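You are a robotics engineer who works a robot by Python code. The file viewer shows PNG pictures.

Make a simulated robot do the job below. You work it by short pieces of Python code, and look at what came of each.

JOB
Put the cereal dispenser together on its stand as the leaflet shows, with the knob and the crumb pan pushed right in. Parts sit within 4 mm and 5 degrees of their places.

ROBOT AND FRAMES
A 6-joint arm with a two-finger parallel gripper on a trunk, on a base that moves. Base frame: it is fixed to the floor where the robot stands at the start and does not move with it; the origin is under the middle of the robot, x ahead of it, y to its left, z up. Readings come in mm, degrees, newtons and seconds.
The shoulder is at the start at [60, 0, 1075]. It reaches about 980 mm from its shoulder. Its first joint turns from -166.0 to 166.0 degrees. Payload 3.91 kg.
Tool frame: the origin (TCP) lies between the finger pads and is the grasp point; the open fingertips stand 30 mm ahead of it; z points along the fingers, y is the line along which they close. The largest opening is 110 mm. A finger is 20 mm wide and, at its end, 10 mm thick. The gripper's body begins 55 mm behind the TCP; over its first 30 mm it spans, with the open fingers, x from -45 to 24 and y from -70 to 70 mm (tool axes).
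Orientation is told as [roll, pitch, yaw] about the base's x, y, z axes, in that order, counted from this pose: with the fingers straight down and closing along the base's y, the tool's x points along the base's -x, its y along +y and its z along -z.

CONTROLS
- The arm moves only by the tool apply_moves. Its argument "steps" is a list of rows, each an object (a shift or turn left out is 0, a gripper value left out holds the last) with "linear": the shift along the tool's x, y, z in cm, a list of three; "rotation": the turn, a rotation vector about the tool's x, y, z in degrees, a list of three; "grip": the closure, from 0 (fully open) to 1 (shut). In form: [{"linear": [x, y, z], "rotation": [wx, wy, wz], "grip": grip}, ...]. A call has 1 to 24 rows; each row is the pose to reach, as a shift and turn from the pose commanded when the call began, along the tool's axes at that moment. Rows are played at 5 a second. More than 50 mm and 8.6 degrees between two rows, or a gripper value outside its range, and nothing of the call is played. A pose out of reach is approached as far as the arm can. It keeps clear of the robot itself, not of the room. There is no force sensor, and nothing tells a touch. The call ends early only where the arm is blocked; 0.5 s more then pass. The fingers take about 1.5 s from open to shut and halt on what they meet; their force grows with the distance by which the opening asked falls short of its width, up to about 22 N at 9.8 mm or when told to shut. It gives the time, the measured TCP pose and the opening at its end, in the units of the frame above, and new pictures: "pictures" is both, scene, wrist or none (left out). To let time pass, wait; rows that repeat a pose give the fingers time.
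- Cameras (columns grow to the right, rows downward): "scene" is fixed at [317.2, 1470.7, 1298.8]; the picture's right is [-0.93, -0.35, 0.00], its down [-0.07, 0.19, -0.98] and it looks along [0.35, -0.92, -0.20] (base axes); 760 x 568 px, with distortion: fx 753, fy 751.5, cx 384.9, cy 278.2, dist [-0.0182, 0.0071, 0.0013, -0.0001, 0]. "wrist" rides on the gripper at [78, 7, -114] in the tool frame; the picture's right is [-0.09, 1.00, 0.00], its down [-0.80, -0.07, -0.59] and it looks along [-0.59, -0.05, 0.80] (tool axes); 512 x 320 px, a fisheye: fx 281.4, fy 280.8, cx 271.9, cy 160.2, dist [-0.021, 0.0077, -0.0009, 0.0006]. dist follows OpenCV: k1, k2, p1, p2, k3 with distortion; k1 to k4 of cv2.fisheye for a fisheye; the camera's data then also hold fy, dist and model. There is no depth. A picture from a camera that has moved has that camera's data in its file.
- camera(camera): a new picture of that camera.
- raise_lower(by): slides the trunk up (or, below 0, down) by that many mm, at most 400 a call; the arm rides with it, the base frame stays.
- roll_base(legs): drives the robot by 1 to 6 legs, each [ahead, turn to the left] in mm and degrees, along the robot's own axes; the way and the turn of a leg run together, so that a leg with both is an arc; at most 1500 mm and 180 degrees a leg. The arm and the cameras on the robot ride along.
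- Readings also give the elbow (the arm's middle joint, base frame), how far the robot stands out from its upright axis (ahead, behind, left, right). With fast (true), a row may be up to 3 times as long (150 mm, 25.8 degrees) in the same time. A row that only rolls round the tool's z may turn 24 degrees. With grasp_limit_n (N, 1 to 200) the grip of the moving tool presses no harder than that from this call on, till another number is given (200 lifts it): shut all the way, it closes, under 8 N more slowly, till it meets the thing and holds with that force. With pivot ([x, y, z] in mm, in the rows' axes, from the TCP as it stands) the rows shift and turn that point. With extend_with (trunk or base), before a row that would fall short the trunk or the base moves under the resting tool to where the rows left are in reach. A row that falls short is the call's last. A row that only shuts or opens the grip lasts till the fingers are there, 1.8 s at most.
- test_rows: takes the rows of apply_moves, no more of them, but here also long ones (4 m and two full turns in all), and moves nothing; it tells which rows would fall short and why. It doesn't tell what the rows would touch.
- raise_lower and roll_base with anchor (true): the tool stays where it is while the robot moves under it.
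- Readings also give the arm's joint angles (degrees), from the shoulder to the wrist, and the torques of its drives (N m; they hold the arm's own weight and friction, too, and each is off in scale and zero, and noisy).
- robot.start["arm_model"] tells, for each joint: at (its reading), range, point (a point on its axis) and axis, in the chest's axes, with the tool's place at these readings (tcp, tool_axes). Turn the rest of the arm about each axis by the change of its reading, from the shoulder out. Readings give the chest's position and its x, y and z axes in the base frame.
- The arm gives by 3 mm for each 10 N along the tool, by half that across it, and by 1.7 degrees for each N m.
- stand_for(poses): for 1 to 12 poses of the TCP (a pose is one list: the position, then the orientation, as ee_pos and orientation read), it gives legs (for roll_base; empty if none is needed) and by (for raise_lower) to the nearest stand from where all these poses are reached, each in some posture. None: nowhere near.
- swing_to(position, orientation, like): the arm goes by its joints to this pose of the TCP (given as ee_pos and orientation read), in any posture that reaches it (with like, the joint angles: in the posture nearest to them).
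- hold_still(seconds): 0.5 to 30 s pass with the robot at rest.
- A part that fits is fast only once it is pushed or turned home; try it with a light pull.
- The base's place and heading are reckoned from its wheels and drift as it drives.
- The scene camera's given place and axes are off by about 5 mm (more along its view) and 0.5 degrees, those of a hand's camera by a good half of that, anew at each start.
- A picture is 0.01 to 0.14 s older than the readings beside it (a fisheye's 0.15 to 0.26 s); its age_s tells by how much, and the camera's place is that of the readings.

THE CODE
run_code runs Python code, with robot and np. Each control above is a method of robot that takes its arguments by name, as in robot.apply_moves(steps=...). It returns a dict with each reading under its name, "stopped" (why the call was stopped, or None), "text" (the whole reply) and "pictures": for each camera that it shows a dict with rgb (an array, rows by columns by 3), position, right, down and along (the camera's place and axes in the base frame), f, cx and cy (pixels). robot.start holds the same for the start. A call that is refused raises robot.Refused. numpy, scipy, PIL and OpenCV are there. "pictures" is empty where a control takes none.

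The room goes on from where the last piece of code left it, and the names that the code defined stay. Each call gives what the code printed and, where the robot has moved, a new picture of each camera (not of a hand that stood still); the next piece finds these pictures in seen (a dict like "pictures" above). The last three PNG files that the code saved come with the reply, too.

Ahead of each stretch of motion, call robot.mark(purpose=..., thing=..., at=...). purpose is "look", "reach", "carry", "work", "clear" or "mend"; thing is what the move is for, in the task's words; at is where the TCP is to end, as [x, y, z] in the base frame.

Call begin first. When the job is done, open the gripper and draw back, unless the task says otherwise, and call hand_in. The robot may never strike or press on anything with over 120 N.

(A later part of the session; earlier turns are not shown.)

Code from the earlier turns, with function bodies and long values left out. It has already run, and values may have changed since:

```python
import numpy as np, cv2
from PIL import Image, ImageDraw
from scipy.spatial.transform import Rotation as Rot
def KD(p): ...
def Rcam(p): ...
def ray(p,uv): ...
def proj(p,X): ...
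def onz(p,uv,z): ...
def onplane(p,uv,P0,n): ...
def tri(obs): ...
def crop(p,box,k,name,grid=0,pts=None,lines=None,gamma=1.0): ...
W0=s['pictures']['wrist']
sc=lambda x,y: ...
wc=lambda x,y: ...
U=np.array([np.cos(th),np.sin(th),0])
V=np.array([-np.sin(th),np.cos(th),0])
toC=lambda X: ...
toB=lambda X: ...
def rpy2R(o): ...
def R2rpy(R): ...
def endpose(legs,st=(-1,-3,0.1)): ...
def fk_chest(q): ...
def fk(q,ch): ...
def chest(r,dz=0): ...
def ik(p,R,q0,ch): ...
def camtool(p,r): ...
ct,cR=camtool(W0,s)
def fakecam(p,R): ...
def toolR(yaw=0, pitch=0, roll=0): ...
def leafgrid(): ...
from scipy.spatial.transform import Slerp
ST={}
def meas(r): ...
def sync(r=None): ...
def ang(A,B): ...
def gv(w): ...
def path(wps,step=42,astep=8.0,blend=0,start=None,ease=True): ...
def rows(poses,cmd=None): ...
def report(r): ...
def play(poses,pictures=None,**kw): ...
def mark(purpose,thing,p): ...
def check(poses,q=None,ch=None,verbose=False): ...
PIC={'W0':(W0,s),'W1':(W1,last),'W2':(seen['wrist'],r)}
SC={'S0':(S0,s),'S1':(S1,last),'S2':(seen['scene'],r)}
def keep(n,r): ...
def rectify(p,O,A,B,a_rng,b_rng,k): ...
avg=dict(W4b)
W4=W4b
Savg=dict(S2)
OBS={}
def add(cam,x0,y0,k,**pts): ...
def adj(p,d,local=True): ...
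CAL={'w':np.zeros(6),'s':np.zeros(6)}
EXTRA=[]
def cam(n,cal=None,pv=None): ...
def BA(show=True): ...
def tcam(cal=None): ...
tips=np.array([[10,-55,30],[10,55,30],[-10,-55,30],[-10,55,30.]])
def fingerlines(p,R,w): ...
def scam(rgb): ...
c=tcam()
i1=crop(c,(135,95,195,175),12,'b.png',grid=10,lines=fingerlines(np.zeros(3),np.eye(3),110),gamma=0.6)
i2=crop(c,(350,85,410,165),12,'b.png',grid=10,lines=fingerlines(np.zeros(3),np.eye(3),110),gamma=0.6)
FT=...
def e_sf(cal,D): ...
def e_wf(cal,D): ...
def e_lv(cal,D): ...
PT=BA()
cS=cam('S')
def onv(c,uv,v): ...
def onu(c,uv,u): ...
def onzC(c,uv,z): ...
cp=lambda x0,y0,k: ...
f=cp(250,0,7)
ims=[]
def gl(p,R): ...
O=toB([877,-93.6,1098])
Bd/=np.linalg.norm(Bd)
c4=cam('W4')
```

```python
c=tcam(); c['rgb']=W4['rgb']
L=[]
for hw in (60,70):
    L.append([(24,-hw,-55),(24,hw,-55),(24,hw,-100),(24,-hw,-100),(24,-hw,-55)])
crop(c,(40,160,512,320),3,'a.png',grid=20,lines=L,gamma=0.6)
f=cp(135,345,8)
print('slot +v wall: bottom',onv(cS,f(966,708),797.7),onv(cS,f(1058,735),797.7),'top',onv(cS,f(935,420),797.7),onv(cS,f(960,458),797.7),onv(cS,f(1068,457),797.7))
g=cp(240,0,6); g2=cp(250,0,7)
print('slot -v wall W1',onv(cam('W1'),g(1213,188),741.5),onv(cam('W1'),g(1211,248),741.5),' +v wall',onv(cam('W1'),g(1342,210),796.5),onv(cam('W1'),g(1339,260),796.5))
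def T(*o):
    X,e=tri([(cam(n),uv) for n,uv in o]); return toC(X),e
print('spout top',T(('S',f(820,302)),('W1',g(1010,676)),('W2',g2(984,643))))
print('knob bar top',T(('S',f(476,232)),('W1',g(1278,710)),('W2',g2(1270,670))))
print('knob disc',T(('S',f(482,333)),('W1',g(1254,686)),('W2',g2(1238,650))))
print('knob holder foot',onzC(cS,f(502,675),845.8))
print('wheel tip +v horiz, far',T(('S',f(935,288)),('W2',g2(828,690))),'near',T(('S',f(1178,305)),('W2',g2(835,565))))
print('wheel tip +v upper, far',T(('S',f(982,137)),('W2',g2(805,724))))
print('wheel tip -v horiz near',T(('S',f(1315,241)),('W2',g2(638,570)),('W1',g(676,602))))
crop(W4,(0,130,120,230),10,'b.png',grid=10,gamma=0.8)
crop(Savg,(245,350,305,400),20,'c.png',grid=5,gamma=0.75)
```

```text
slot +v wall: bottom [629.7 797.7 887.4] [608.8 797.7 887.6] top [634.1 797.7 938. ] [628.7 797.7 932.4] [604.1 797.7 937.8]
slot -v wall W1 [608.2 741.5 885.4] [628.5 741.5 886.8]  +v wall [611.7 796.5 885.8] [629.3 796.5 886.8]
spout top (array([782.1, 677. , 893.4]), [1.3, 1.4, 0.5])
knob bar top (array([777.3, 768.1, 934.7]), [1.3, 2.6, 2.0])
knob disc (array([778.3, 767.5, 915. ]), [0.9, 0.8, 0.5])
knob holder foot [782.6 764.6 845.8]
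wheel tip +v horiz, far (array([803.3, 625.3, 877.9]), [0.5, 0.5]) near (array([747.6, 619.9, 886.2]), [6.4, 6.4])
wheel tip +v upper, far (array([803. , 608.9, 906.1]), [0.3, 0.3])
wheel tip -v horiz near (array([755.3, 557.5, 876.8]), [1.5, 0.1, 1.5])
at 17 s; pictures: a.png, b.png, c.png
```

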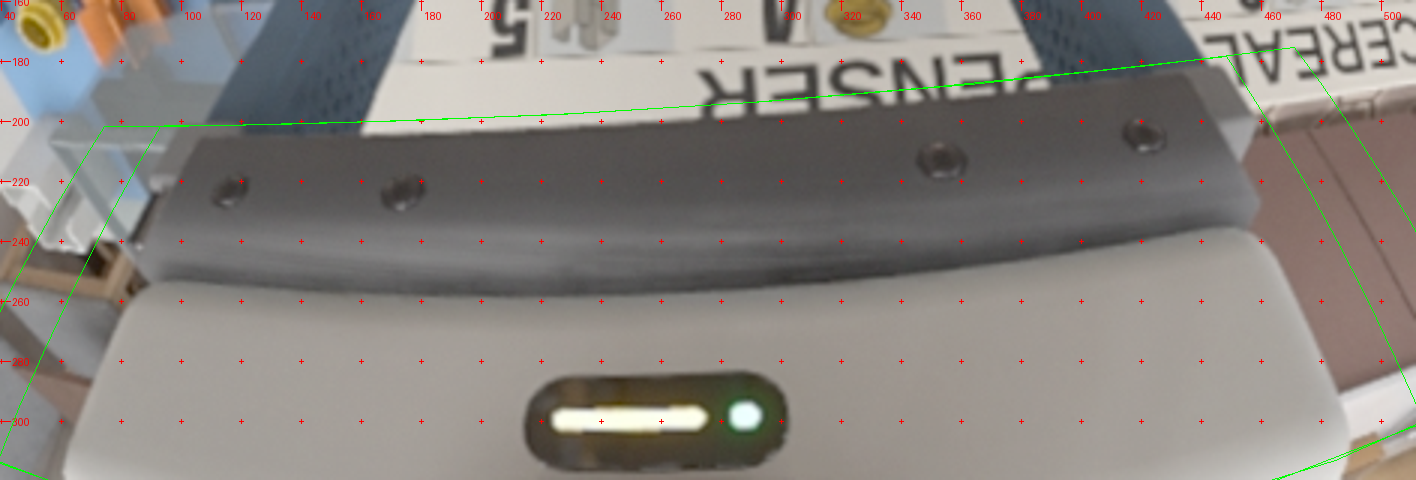

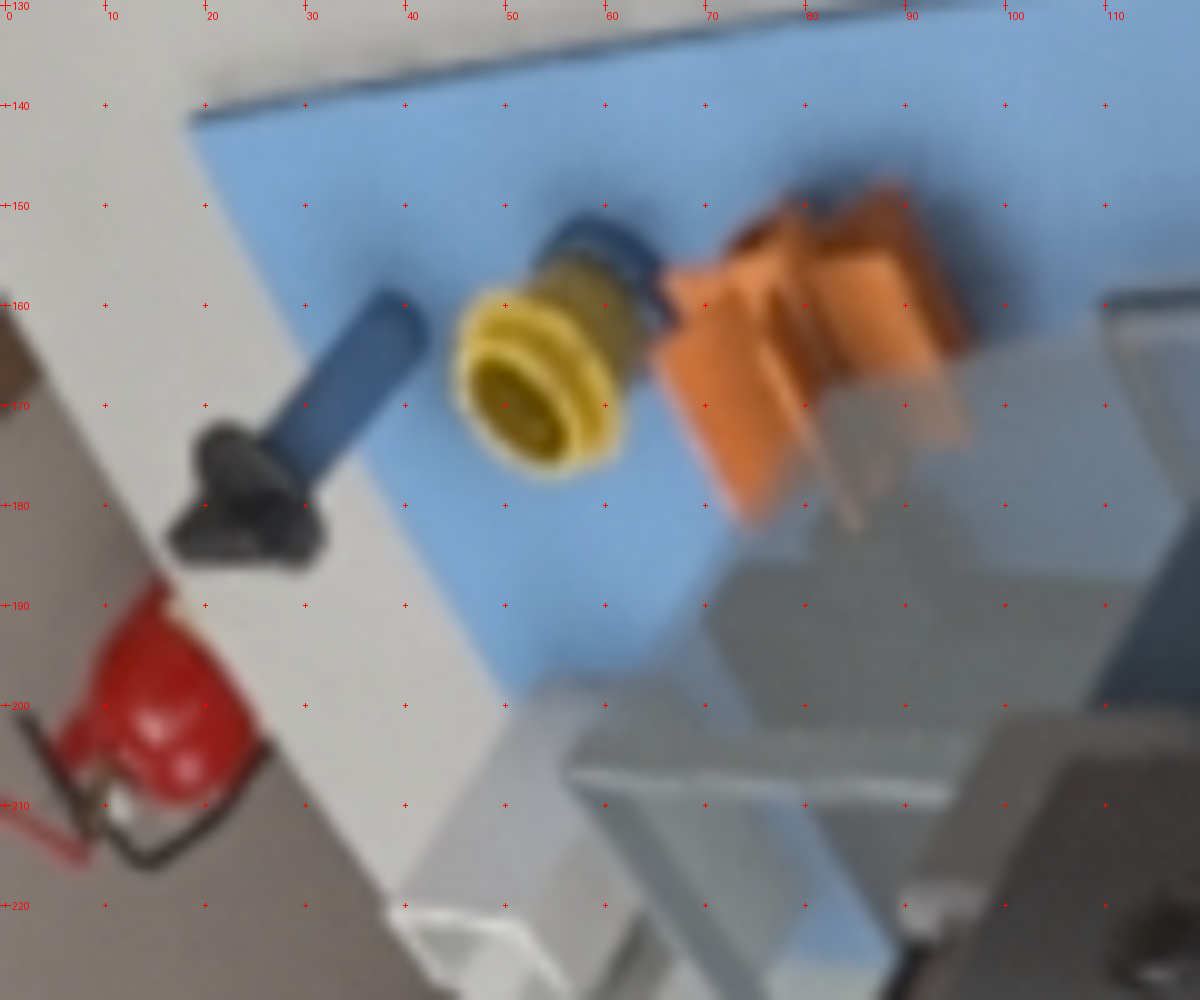

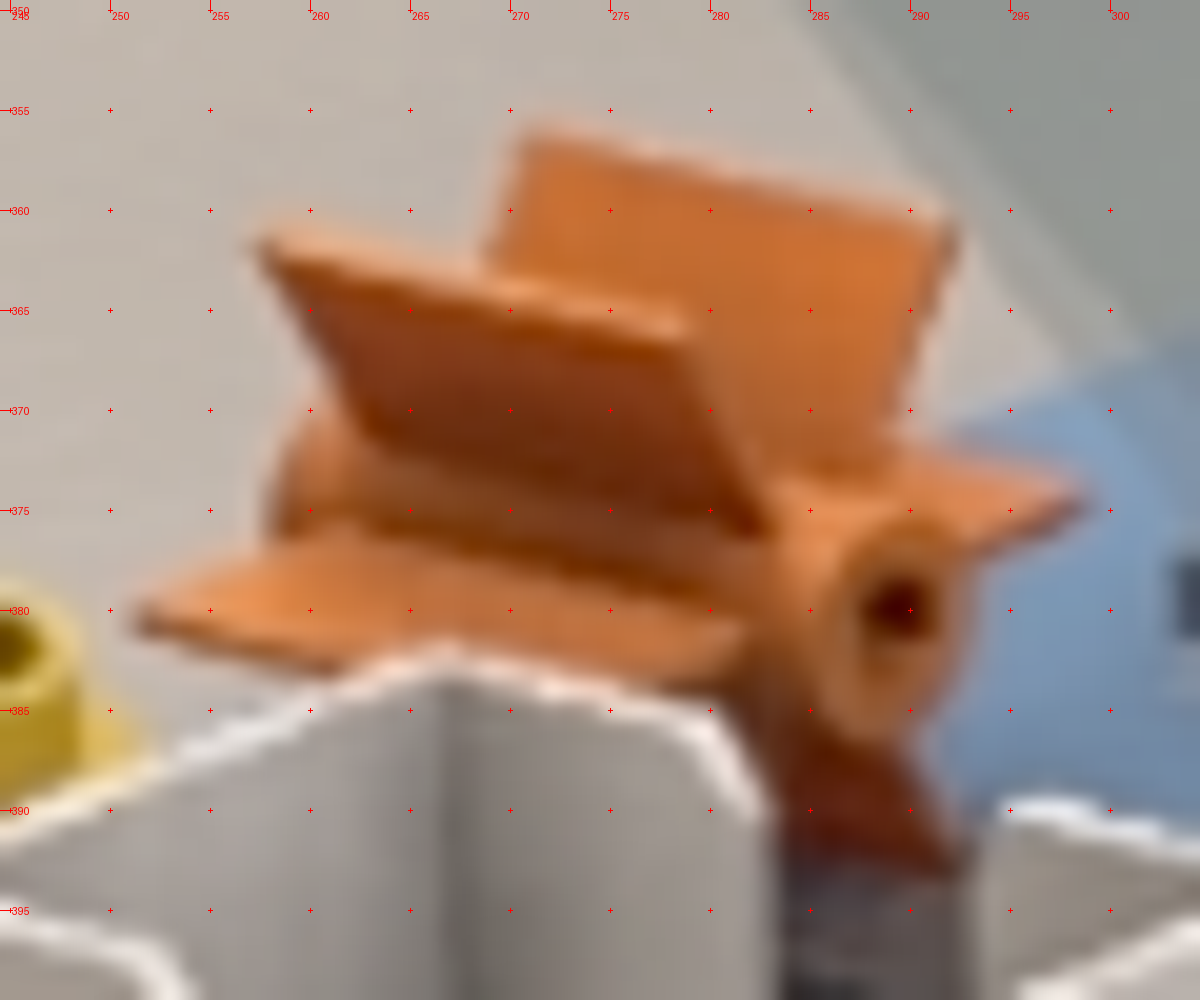

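```python
Rp=toolR(-3.3,-5)
g=toB([713,624.5,883])
mark('reach','crumb pan',g)
ps=path([(toB([860,330,1185]),toolR(-110),gv(90)),(toB([722,627,1110]),toolR(-12,-4),gv(54)),(toB([718,627,965]),Rp,gv(52))],astep=8.4,blend=70)
check(ps); print([toC(p).round().tolist() for p,_,_ in ps])
r=play(ps,pictures='both'); W5=keep('5',r)
crop(W5,(100,0,440,210),4,'a.png',grid=10,gamma=0.7)
```

```text
rows 25 worst ik 0.0 max jump 9.3 q end [-31.6  46.7   0.   94.3   3.6  43.4  30.7]
[[962.0, 194.0, 1152.0], [949.0, 211.0, 1156.0], [936.0, 228.0, 1160.0], [923.0, 245.0, 1165.0], [910.0, 262.0, 1169.0], [898.0, 279.0, 1173.0], [885.0, 297.0, 1176.0], [874.0, 315.0, 1177.0], [862.0, 333.0, 1178.0], [849.0, 357.0, 1176.0], [836.0, 381.0, 1172.0], [825.0, 406.0, 1166.0], [813.0, 430.0, 1160.0], [802.0, 455.0, 1153.0], [790.0, 480.0, 1147.0], [779.0, 505.0, 1141.0], [767.0, 529.0, 1135.0], [756.0, 554.0, 1128.0], [745.0, 578.0, 1122.0], [735.0, 598.0, 1111.0], [728.0, 612.0, 1095.0], [722.0, 625.0, 1065.0], [720.0, 627.0, 1026.0], [719.0, 627.0, 985.0], [718.0, 627.0, 965.0]]
t 20.5 stopped None tcpC [ 811.8  431.5 1160.6] err [-1.6  1.2  0.9] rerr [-0.04, -0.17, 0.12] w 77.7 q [-10.4, 32.0, 0.0, 85.9, 1.0, 63.1, 85.3] tq [0.52, -19.59, -0.25, -7.76, 0.21, 0.1, -0.11]
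t 23.4 stopped None tcpC [715.6 626.5 966. ] err [-2.4 -0.5  1. ] rerr [-0.01, 0.01, -0.29] w 52.0 q [-31.6, 46.3, 0.0, 94.6, 3.8, 43.6, 30.8] tq [0.84, -22.52, -0.1, -5.59, 0.1, 0.07, -0.09]
at 23 s; pictures: scene, wrist, a.png
```

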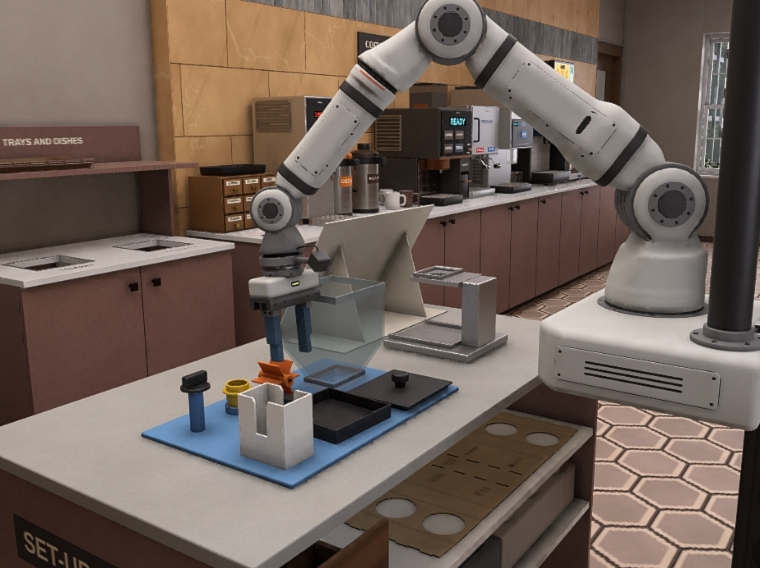

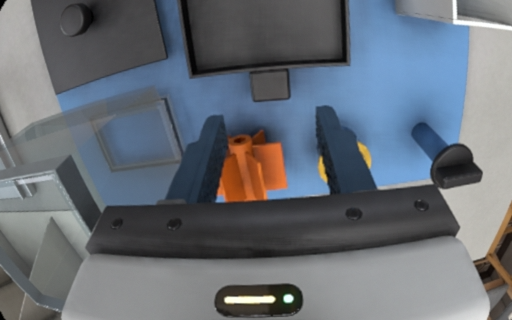

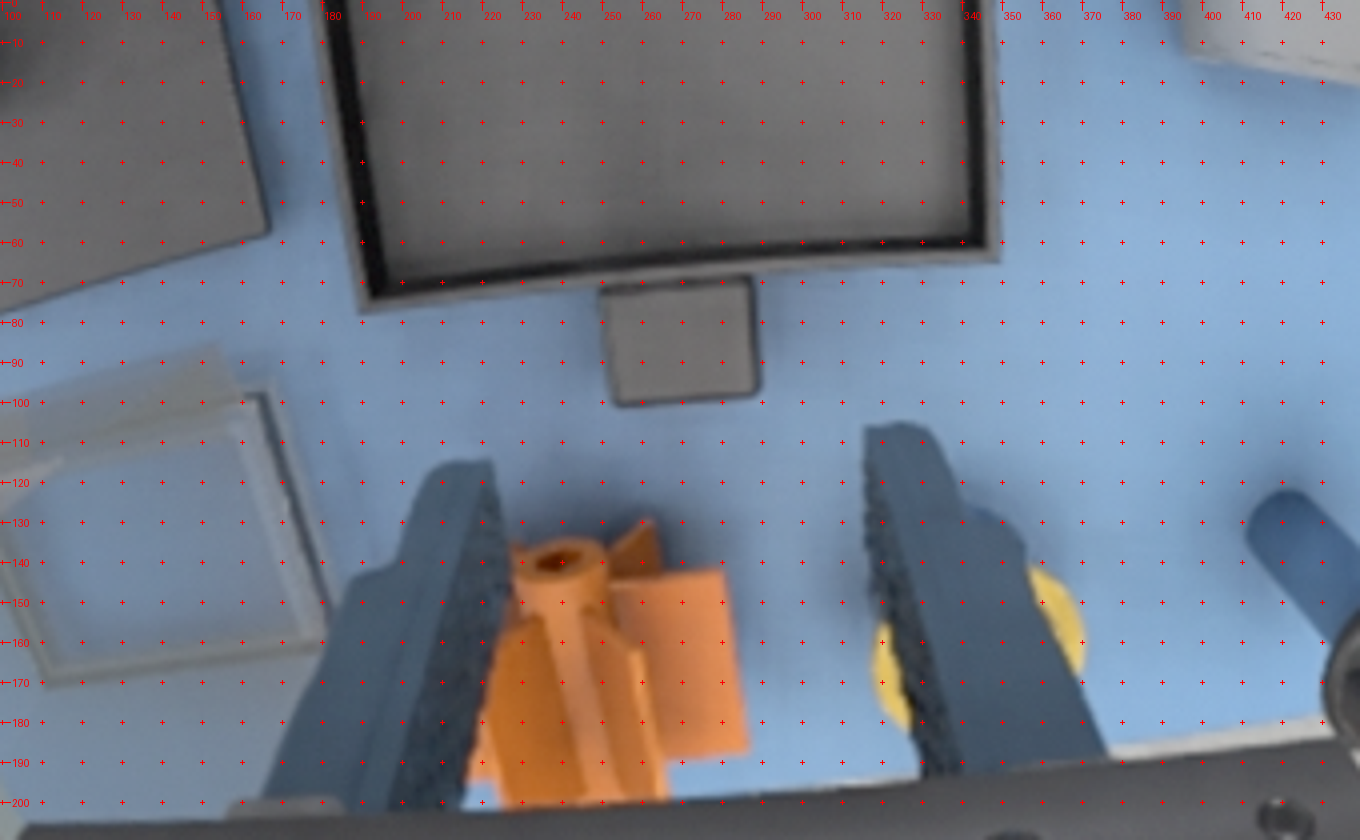

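```python
W5b=robot.camera(camera='wrist')['pictures']['wrist']; PIC['W5']=(W5b,r)
print(W5['position'],W5b['position'],np.abs(W5['rgb'].astype(float)-W5b['rgb']).mean())
add('W5',100,0,4,pan_fr=(359,315),pan_fl=(1001,263),lid_fl=(271,233),tab_fr=(615,408),tab_fl=(762,396),tab_nr=(599,291),tab_nl=(755,278),wh_hl_n=(724,571),wh_hl_f=(750,750),hub_n=(558,561))
add('W1',240,0,6,tab_nl=(903,423),tab_fl=(899,494),tab_fr=(818,491),tab_nr=(820,421))
add('W2',250,0,7,tab_nl=(864,385),tab_fl=(860,459),tab_fr=(776,458),tab_nr=(778,383),wh_hl_f=(828,690),wh_hl_n=(835,565))
add('S',245,350,20,wh_hl_f=(130,617),hub_n=(897,632))
PT=BA(show=False)
for n in PT:
    if n[:3] in('pan','tab','wh_','hub'): print(n,toC(PT[n]),{c:round(float(np.linalg.norm(proj(cam(c),PT[n])[0]-uv)),1) for (c,m),uv in OBS.items() if m==n})
crop(W5b,(390,110,500,200),10,'a.png',grid=10,gamma=0.6)
crop(W5b,(210,120,300,205),10,'b.png',grid=10,gamma=0.8)
```

```text
[ 781.2  467.2 1086.8] [ 781.2  467.2 1086.8] 0.964532470703125
w [0.89, -1.94, -0.87, -0.16, -0.21, 0.32] sd [0.53, 0.43, 0.76, 0.09, 0.09, 0.1]
s [-13.92, -9.24, -0.64, 0.06, -0.27, -0.5] sd [1.97, 3.0, 1.87, 0.08, 0.07, 0.09]
W1 [-0.06, 0.15, -0.26, 0.01, -0.04, 0.12]
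W2 [0.15, 0.16, 0.15, -0.04, 0.05, -0.04]
W3 [-0.25, 1.64, -0.65, 0.0, 0.06, -0.44]
W4 [-0.05, 0.0, -0.07, 0.0, -0.02, -0.0]
W5 [-0.07, -0.15, -0.03, 0.01, -0.0, -0.01]
hub_n [749.9 591.5 877. ] {'W5': 0.0, 'S': 0.1}
pan_fl [700.5 689.8 868.4] {'W2': 0.4, 'W1': 0.4, 'W5': 0.2}
pan_fr [691.6 560.6 868.5] {'S': 0.2, 'W2': 0.1, 'W1': 0.6, 'W5': 0.3}
pan_nl [572.7 696.9 868.4] {'S': 0.3, 'W2': 0.5, 'W1': 0.1}
pan_nr [563.2 567.3 868.5] {'S': 0.6, 'W1': 0.6}
tab_fl [723.6 638.7 866.7] {'W5': 0.0, 'W1': 0.0, 'W2': 0.1}
tab_fr [721.4 608.5 867.5] {'W5': 0.0, 'W1': 0.2, 'W2': 0.2}
tab_nl [699.5 640.7 862.4] {'W5': 0.1, 'W1': 0.1, 'W2': 0.5}
tab_nr [696.8 609.5 865.1] {'W5': 0.0, 'W1': 0.2, 'W2': 0.3}
wh_hl_f [804.5 625.3 877.8] {'W5': 0.1, 'W2': 0.2, 'S': 0.0}
wh_hl_n [756.5 625.9 879.2] {'W5': 0.1, 'W2': 0.3}
at 23 s; pictures: a.png, b.png
```

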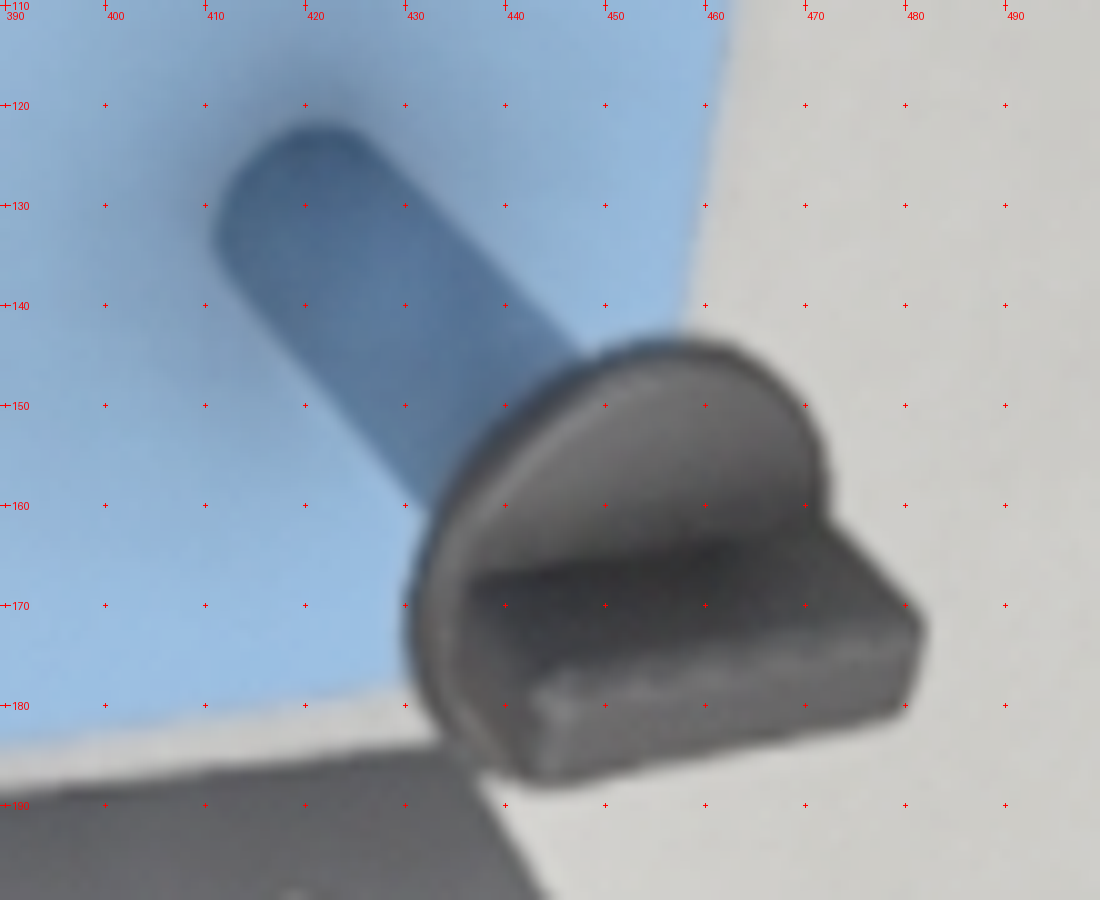

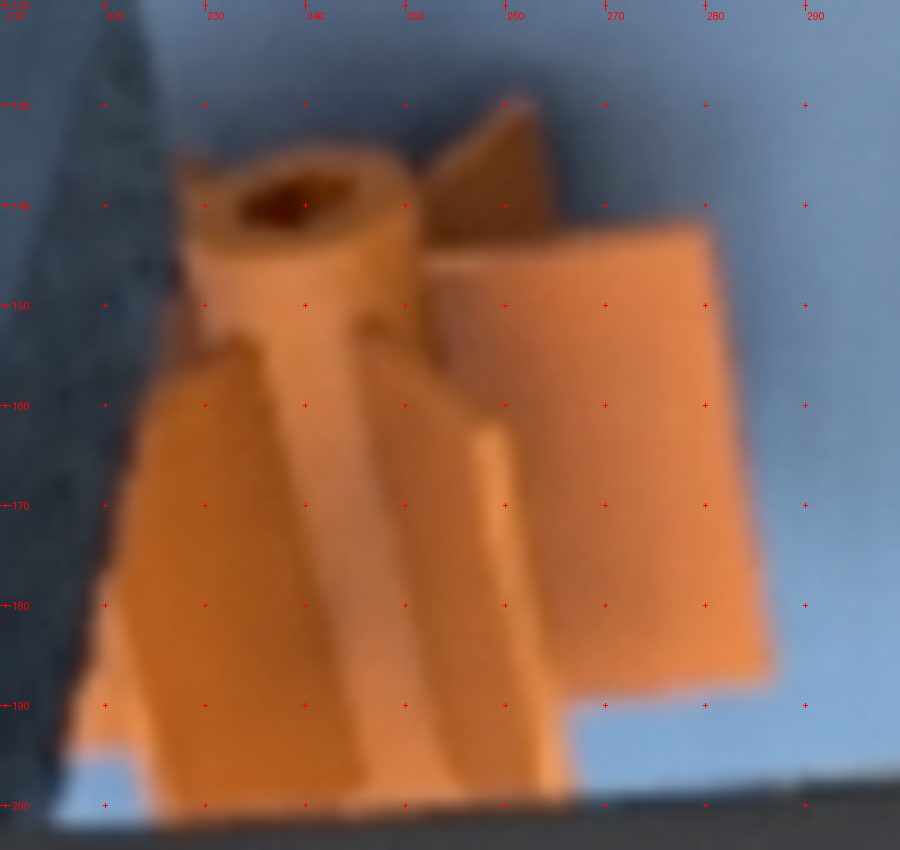

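```python
CT=np.mean([camtool(*PIC[n])[0] for n in PIC],0)
def meas2(r):
    p,R=meas(r); w=r['pictures'].get('wrist') or robot.camera(camera='wrist')['pictures']['wrist']
    R2=Rcam(w)@cR.T; Rm=Slerp([0,1],Rot.from_matrix([R,R2]))(.5).as_matrix()
    return (p+np.array(w['position'])-R2@CT)/2,Rm
def sync2():
    old=ST['cmd']; ST['cmd']=meas2(ST['last']); print('sync',toC(ST['cmd'][0]),'d',toC(ST['cmd'][0]-old[0]),round(ang(old[1],ST['cmd'][1]),2))
def hold(g,n=1): return [(ST['cmd'][0],ST['cmd'][1],g)]*n
sync2()
Rp=toolR(-3.6,-5); g=toB([714,624,881.5])
ps=path([(g,Rp,gv(46))],step=30)
ps+=[(g,Rp,1.0)]
r=play(ps,pictures='both'); W6=keep('6',r)
crop(W6,(130,0,410,210),5,'a.png',grid=10,gamma=0.6)
```

```text
sync [716.  626.1 966.3] d [-2.  -0.9  1.3] 0.31
t 25.3 stopped None tcpC [714.2 623.9 880.9] err [ 0.2 -0.1 -0.6] rerr [0.31, -0.11, 0.29] w 31.4 q [-31.4, 55.0, 0.0, 93.7, 4.5, 35.4, 29.5] tq [0.83, -23.39, -0.24, -5.01, 0.17, 0.08, -0.18]
at 25 s; pictures: scene, wrist, a.png
```

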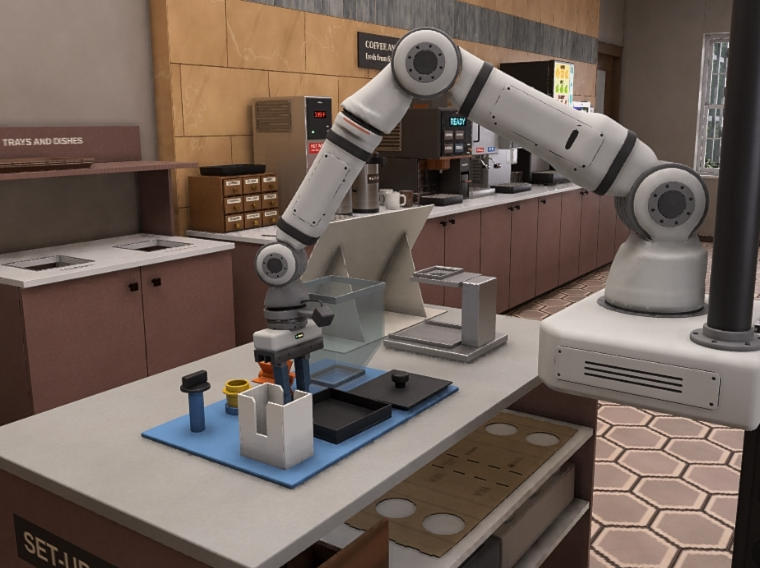

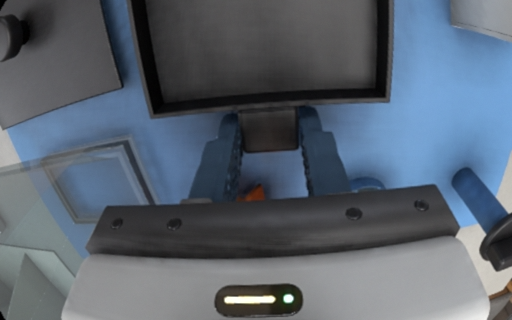

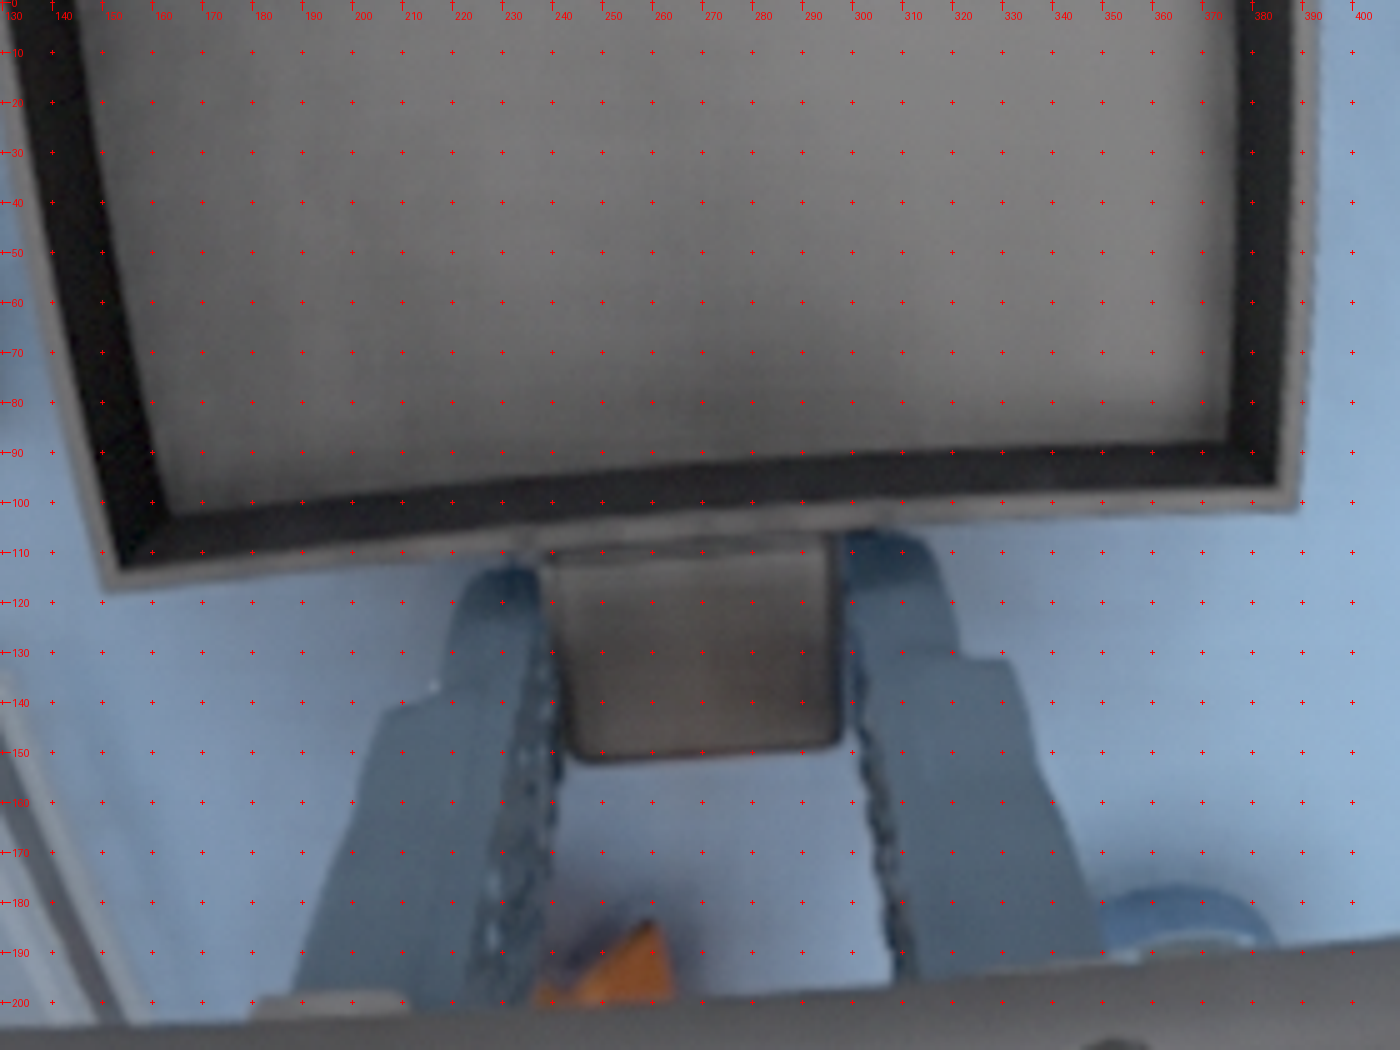

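```python
f=cp(130,0,5)
for n,uv in (('pan_fr',(102,592)),('pan_fl',(1298,513))): print(n,onzC(cam('W6'),f(*uv),868.5),toC(PT[n]))
G_pan=meas2(r); print('grasp',toC(G_pan[0]))
mark('carry','crumb pan',toB([802,155,893]))
ps=path([(toB([708,630,905]),Rp,1.0),(toB([690,632,950]),Rp,1.0)],step=25,blend=15)
r=play(ps,pictures='both'); W7=keep('7',r)
def panlines(p,R,Gp=None):
    Gp=Gp or G_pan
    top=np.array([PT[n] for n in('pan_fl','pan_fr','pan_nr','pan_nl','pan_fl')]); bot=top.copy(); bot[:,2]=845.8
    T=lambda X:(X-Gp[0])@Gp[1]@R.T+p
    return [T(top),T(bot)]
Lp=panlines(*meas2(r))
crop(scam(r['pictures']['scene']['rgb']),(250,300,420,440),8,'a.png',lines=Lp,gamma=0.6)
crop(cam('W7'),(110,0,430,200),4,'b.png',lines=Lp[:1],gamma=0.6)
```

```text
pan_fr [688.7 560.1 868.5] [691.6 560.6 868.5]
pan_fl [698.7 689.3 868.5] [700.5 689.8 868.4]
grasp [713.8 623.8 881.6]
t 26.5 stopped None tcpC [692.  633.6 950.5] err [2.  1.6 0.5] rerr [-0.2, -0.18, 0.33] w 31.7 q [-33.5, 46.2, 0.0, 98.3, 3.9, 39.8, 32.3] tq [0.96, -21.74, -0.18, -5.98, 0.27, 0.26, -0.13]
at 27 s; pictures: scene, wrist, a.png, b.png
```

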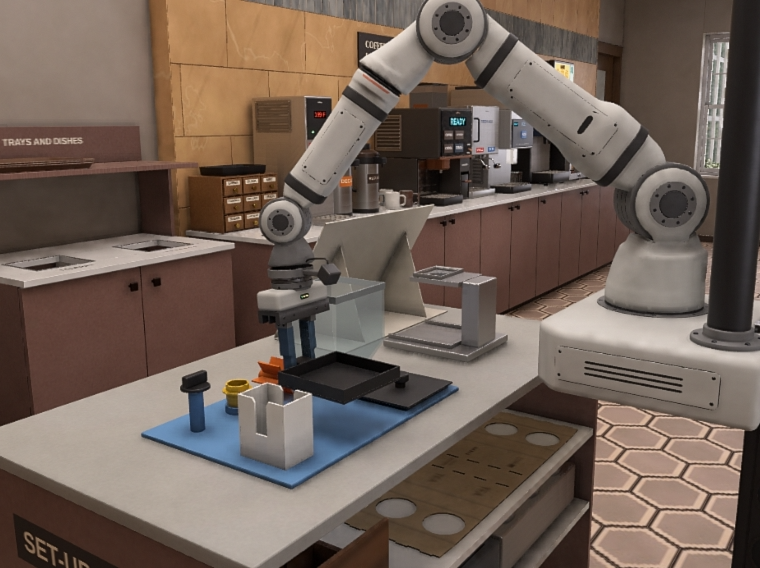

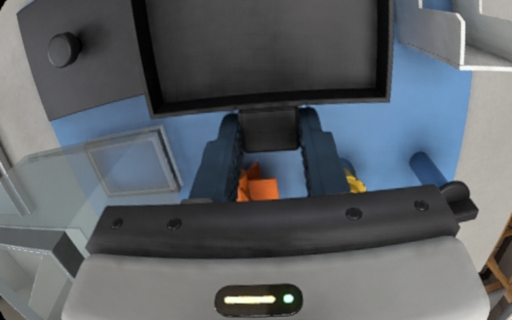

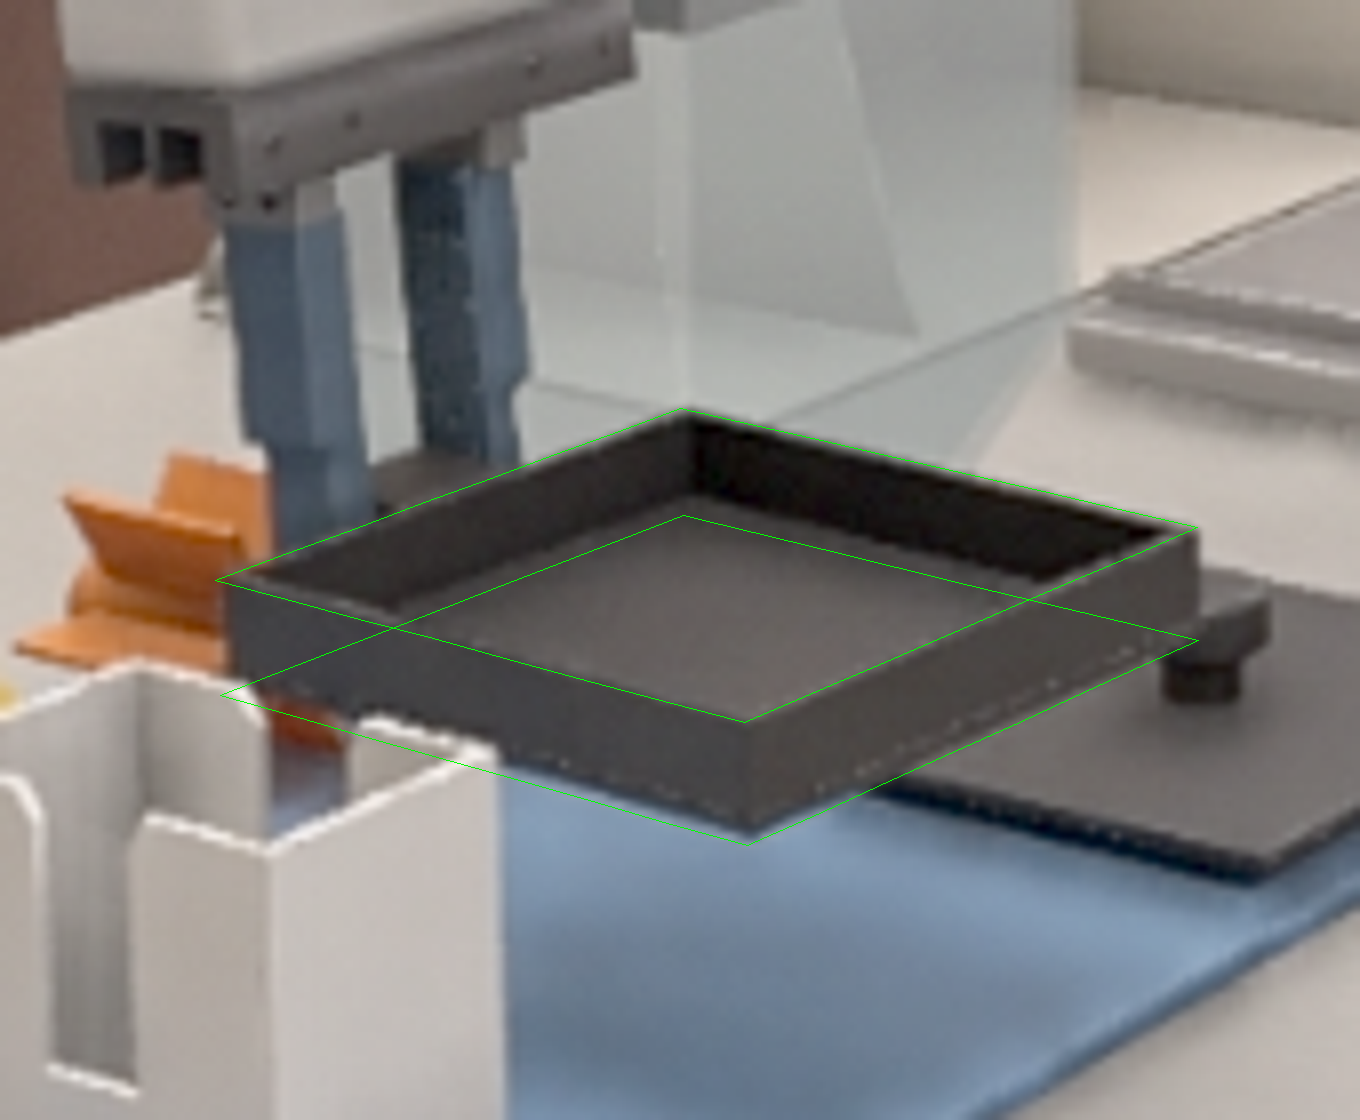

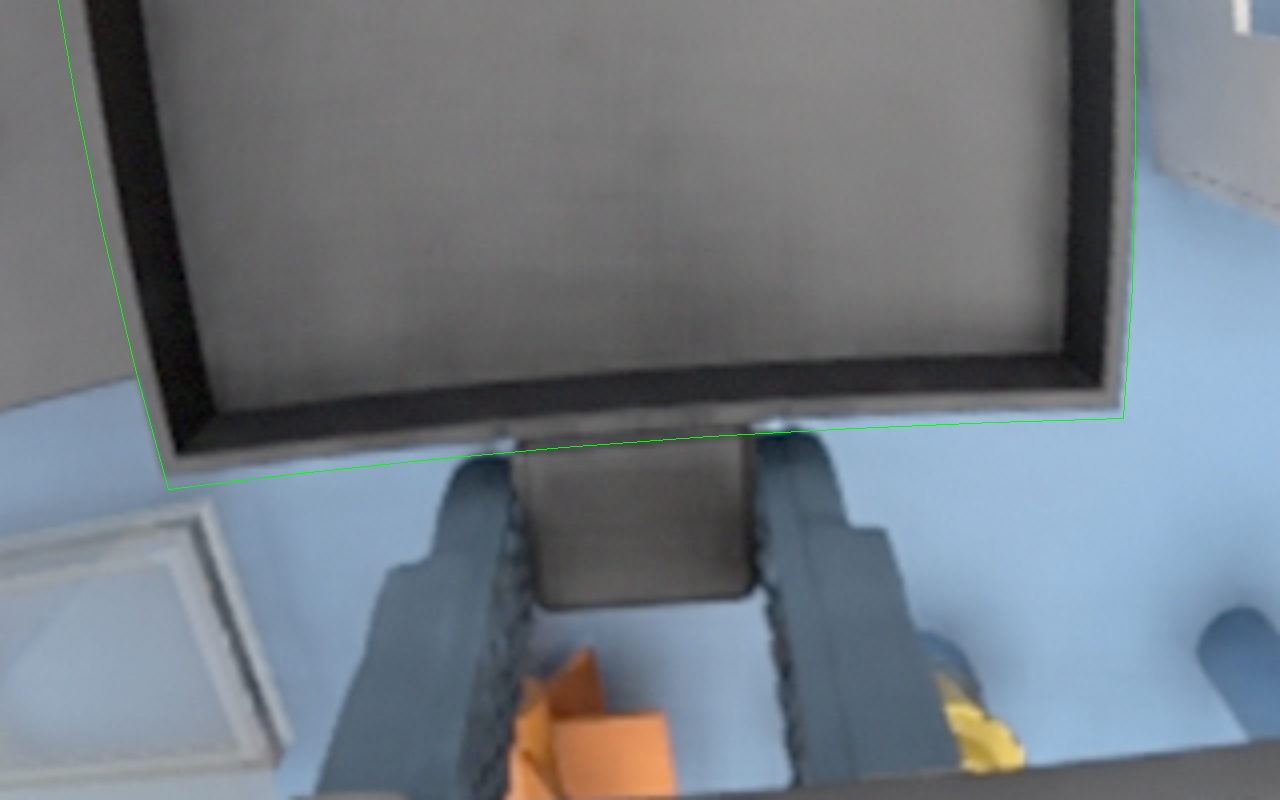

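```python
Rq=toolR(-0.7,-5)
ps=path([(toB([688,634,1092]),Rp,1.0),(toB([775,316,1092]),Rq,1.0),(toB([792,305,935]),Rq,1.0)],step=40,blend=50)
check(ps); print([toC(p).round().tolist() for p,_,_ in ps])
r=play(ps,pictures='both'); W8=keep('8',r)
crop(W8,(0,0,280,200),5,'a.png',grid=10,gamma=0.8)
```

```text
rows 17 worst ik 0.0 max jump 4.4 q end [ 1.7 49.5  0.  94.7 -0.4 40.8 -2.1]
[[690.0, 632.0, 970.0], [689.0, 633.0, 1009.0], [689.0, 633.0, 1048.0], [691.0, 624.0, 1077.0], [698.0, 599.0, 1091.0], [708.0, 562.0, 1092.0], [718.0, 524.0, 1092.0], [728.0, 486.0, 1092.0], [739.0, 448.0, 1092.0], [749.0, 410.0, 1092.0], [760.0, 372.0, 1092.0], [769.0, 339.0, 1087.0], [777.0, 318.0, 1067.0], [781.0, 312.0, 1033.0], [786.0, 309.0, 994.0], [790.0, 306.0, 955.0], [792.0, 305.0, 935.0]]
t 30.4 stopped None tcpC [797.6 307.9 934.1] err [ 5.6  2.9 -0.9] rerr [0.26, -0.2, 0.28] w 31.7 q [1.5, 50.1, 0.0, 93.6, 0.0, 41.2, -2.6] tq [0.37, -23.24, -0.49, -6.14, 0.05, 0.13, -0.08]
at 30 s; pictures: scene, wrist, a.png
```

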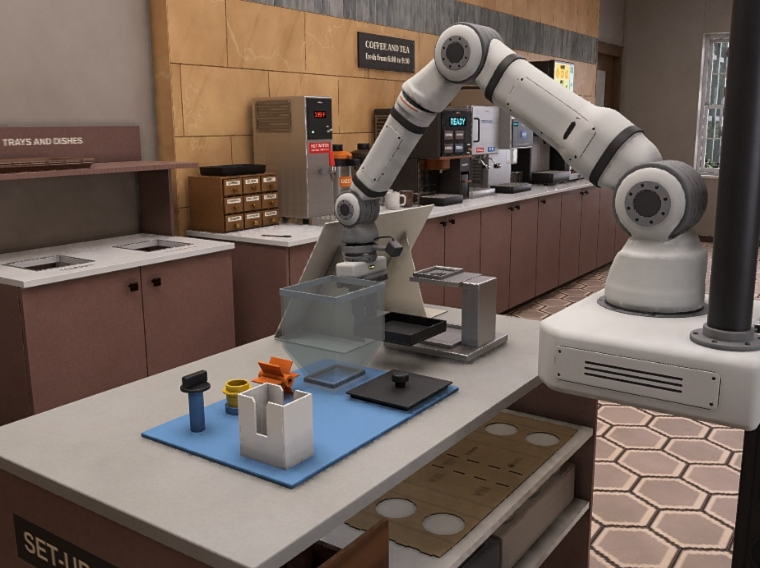

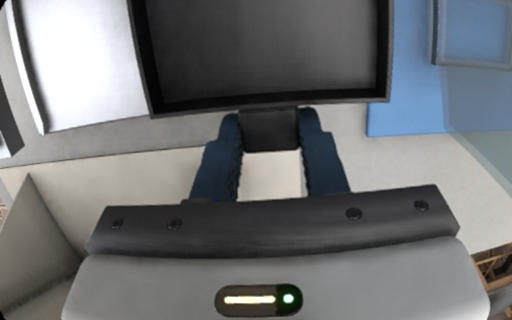

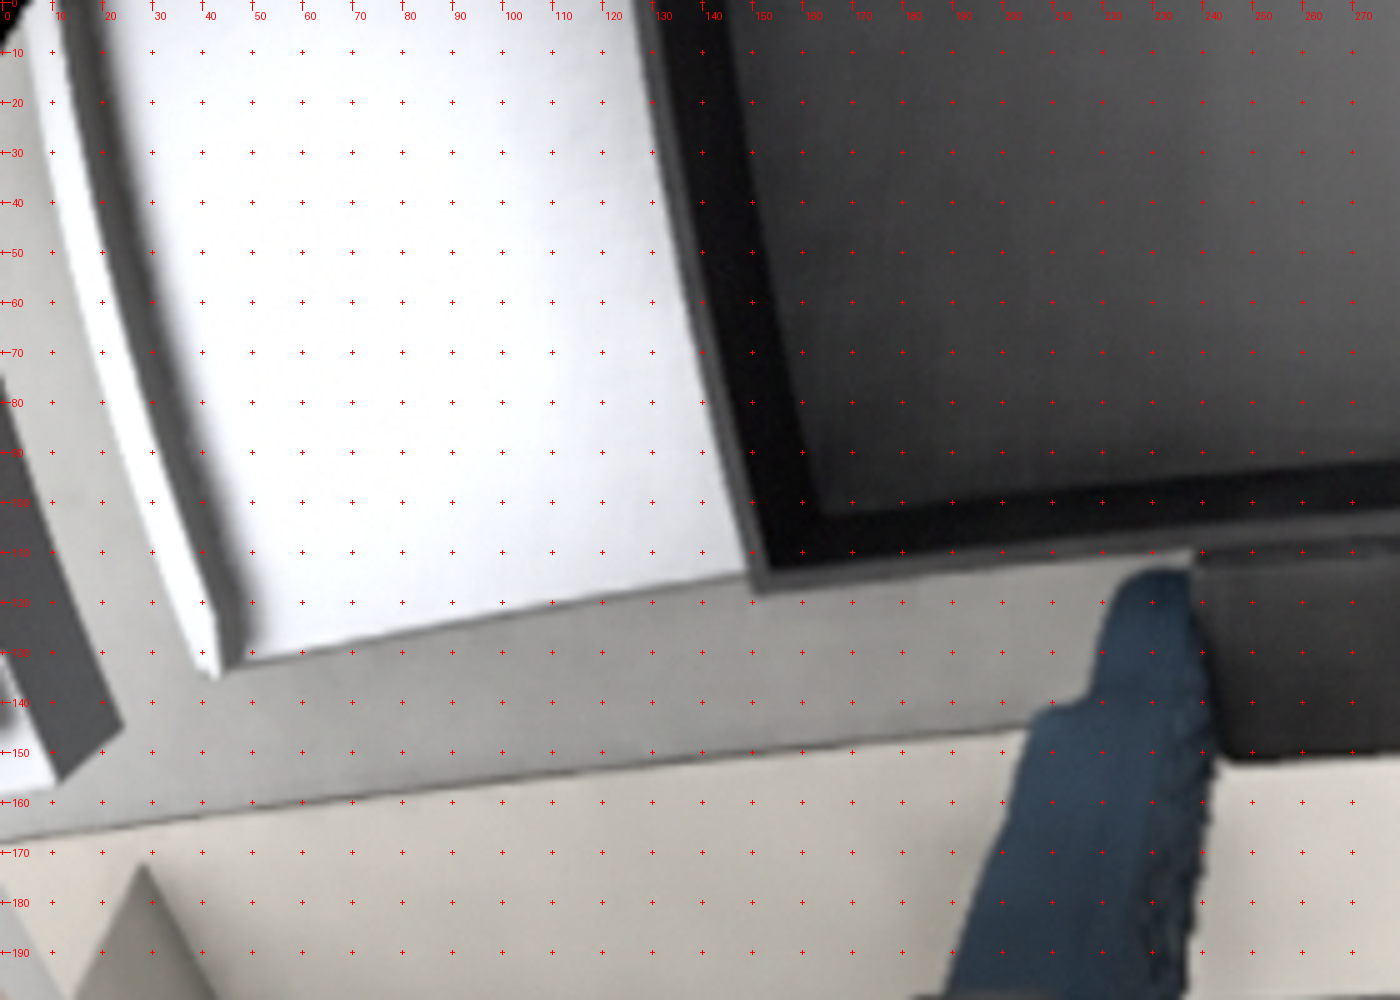

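```python
ST['cmd']=(ST['cmd'][0],Rot.from_euler('z',0.29,degrees=True).as_matrix()@ST['cmd'][1])
def sync2():
    old=ST['cmd']; m=meas2(ST['last']); ST['cmd']=(m[0],old[1]); print('sync',toC(m[0]),'d',toC(m[0]-old[0]),'rerr',np.round(np.degrees(toC(Rot.from_matrix(m[1]@old[1].T).as_rotvec())),2).tolist())
sync2()
i1=crop(W8,(350,0,512,150),5,'a.png',grid=10,gamma=0.8); i2=crop(W7,(380,0,512,150),5,'a.png',grid=10,gamma=1.2)
Image.fromarray(np.hstack([np.array(i1),np.array(i2)])).save('a.png')
i1=crop(W7,(20,60,200,230),5,'b.png',grid=10,gamma=0.8); i2=crop(W6,(0,60,170,230),5,'b.png',grid=10,gamma=0.7)
Image.fromarray(np.hstack([np.array(i1),np.array(i2)])).save('b.png')
i1=crop(W5b,(0,30,200,230),5,'c.png',grid=10,gamma=0.8); i2=crop(W5b,(385,0,512,200),5,'c.png',grid=10,gamma=1.0)
Image.fromarray(np.hstack([np.array(i1),np.array(i2)])).save('c.png')
```

```text
sync [796.9 307.1 933.8] d [ 4.9  2.1 -1.2] rerr [0.27, -0.12, 0.02]
at 30 s; pictures: a.png, b.png, c.png
```

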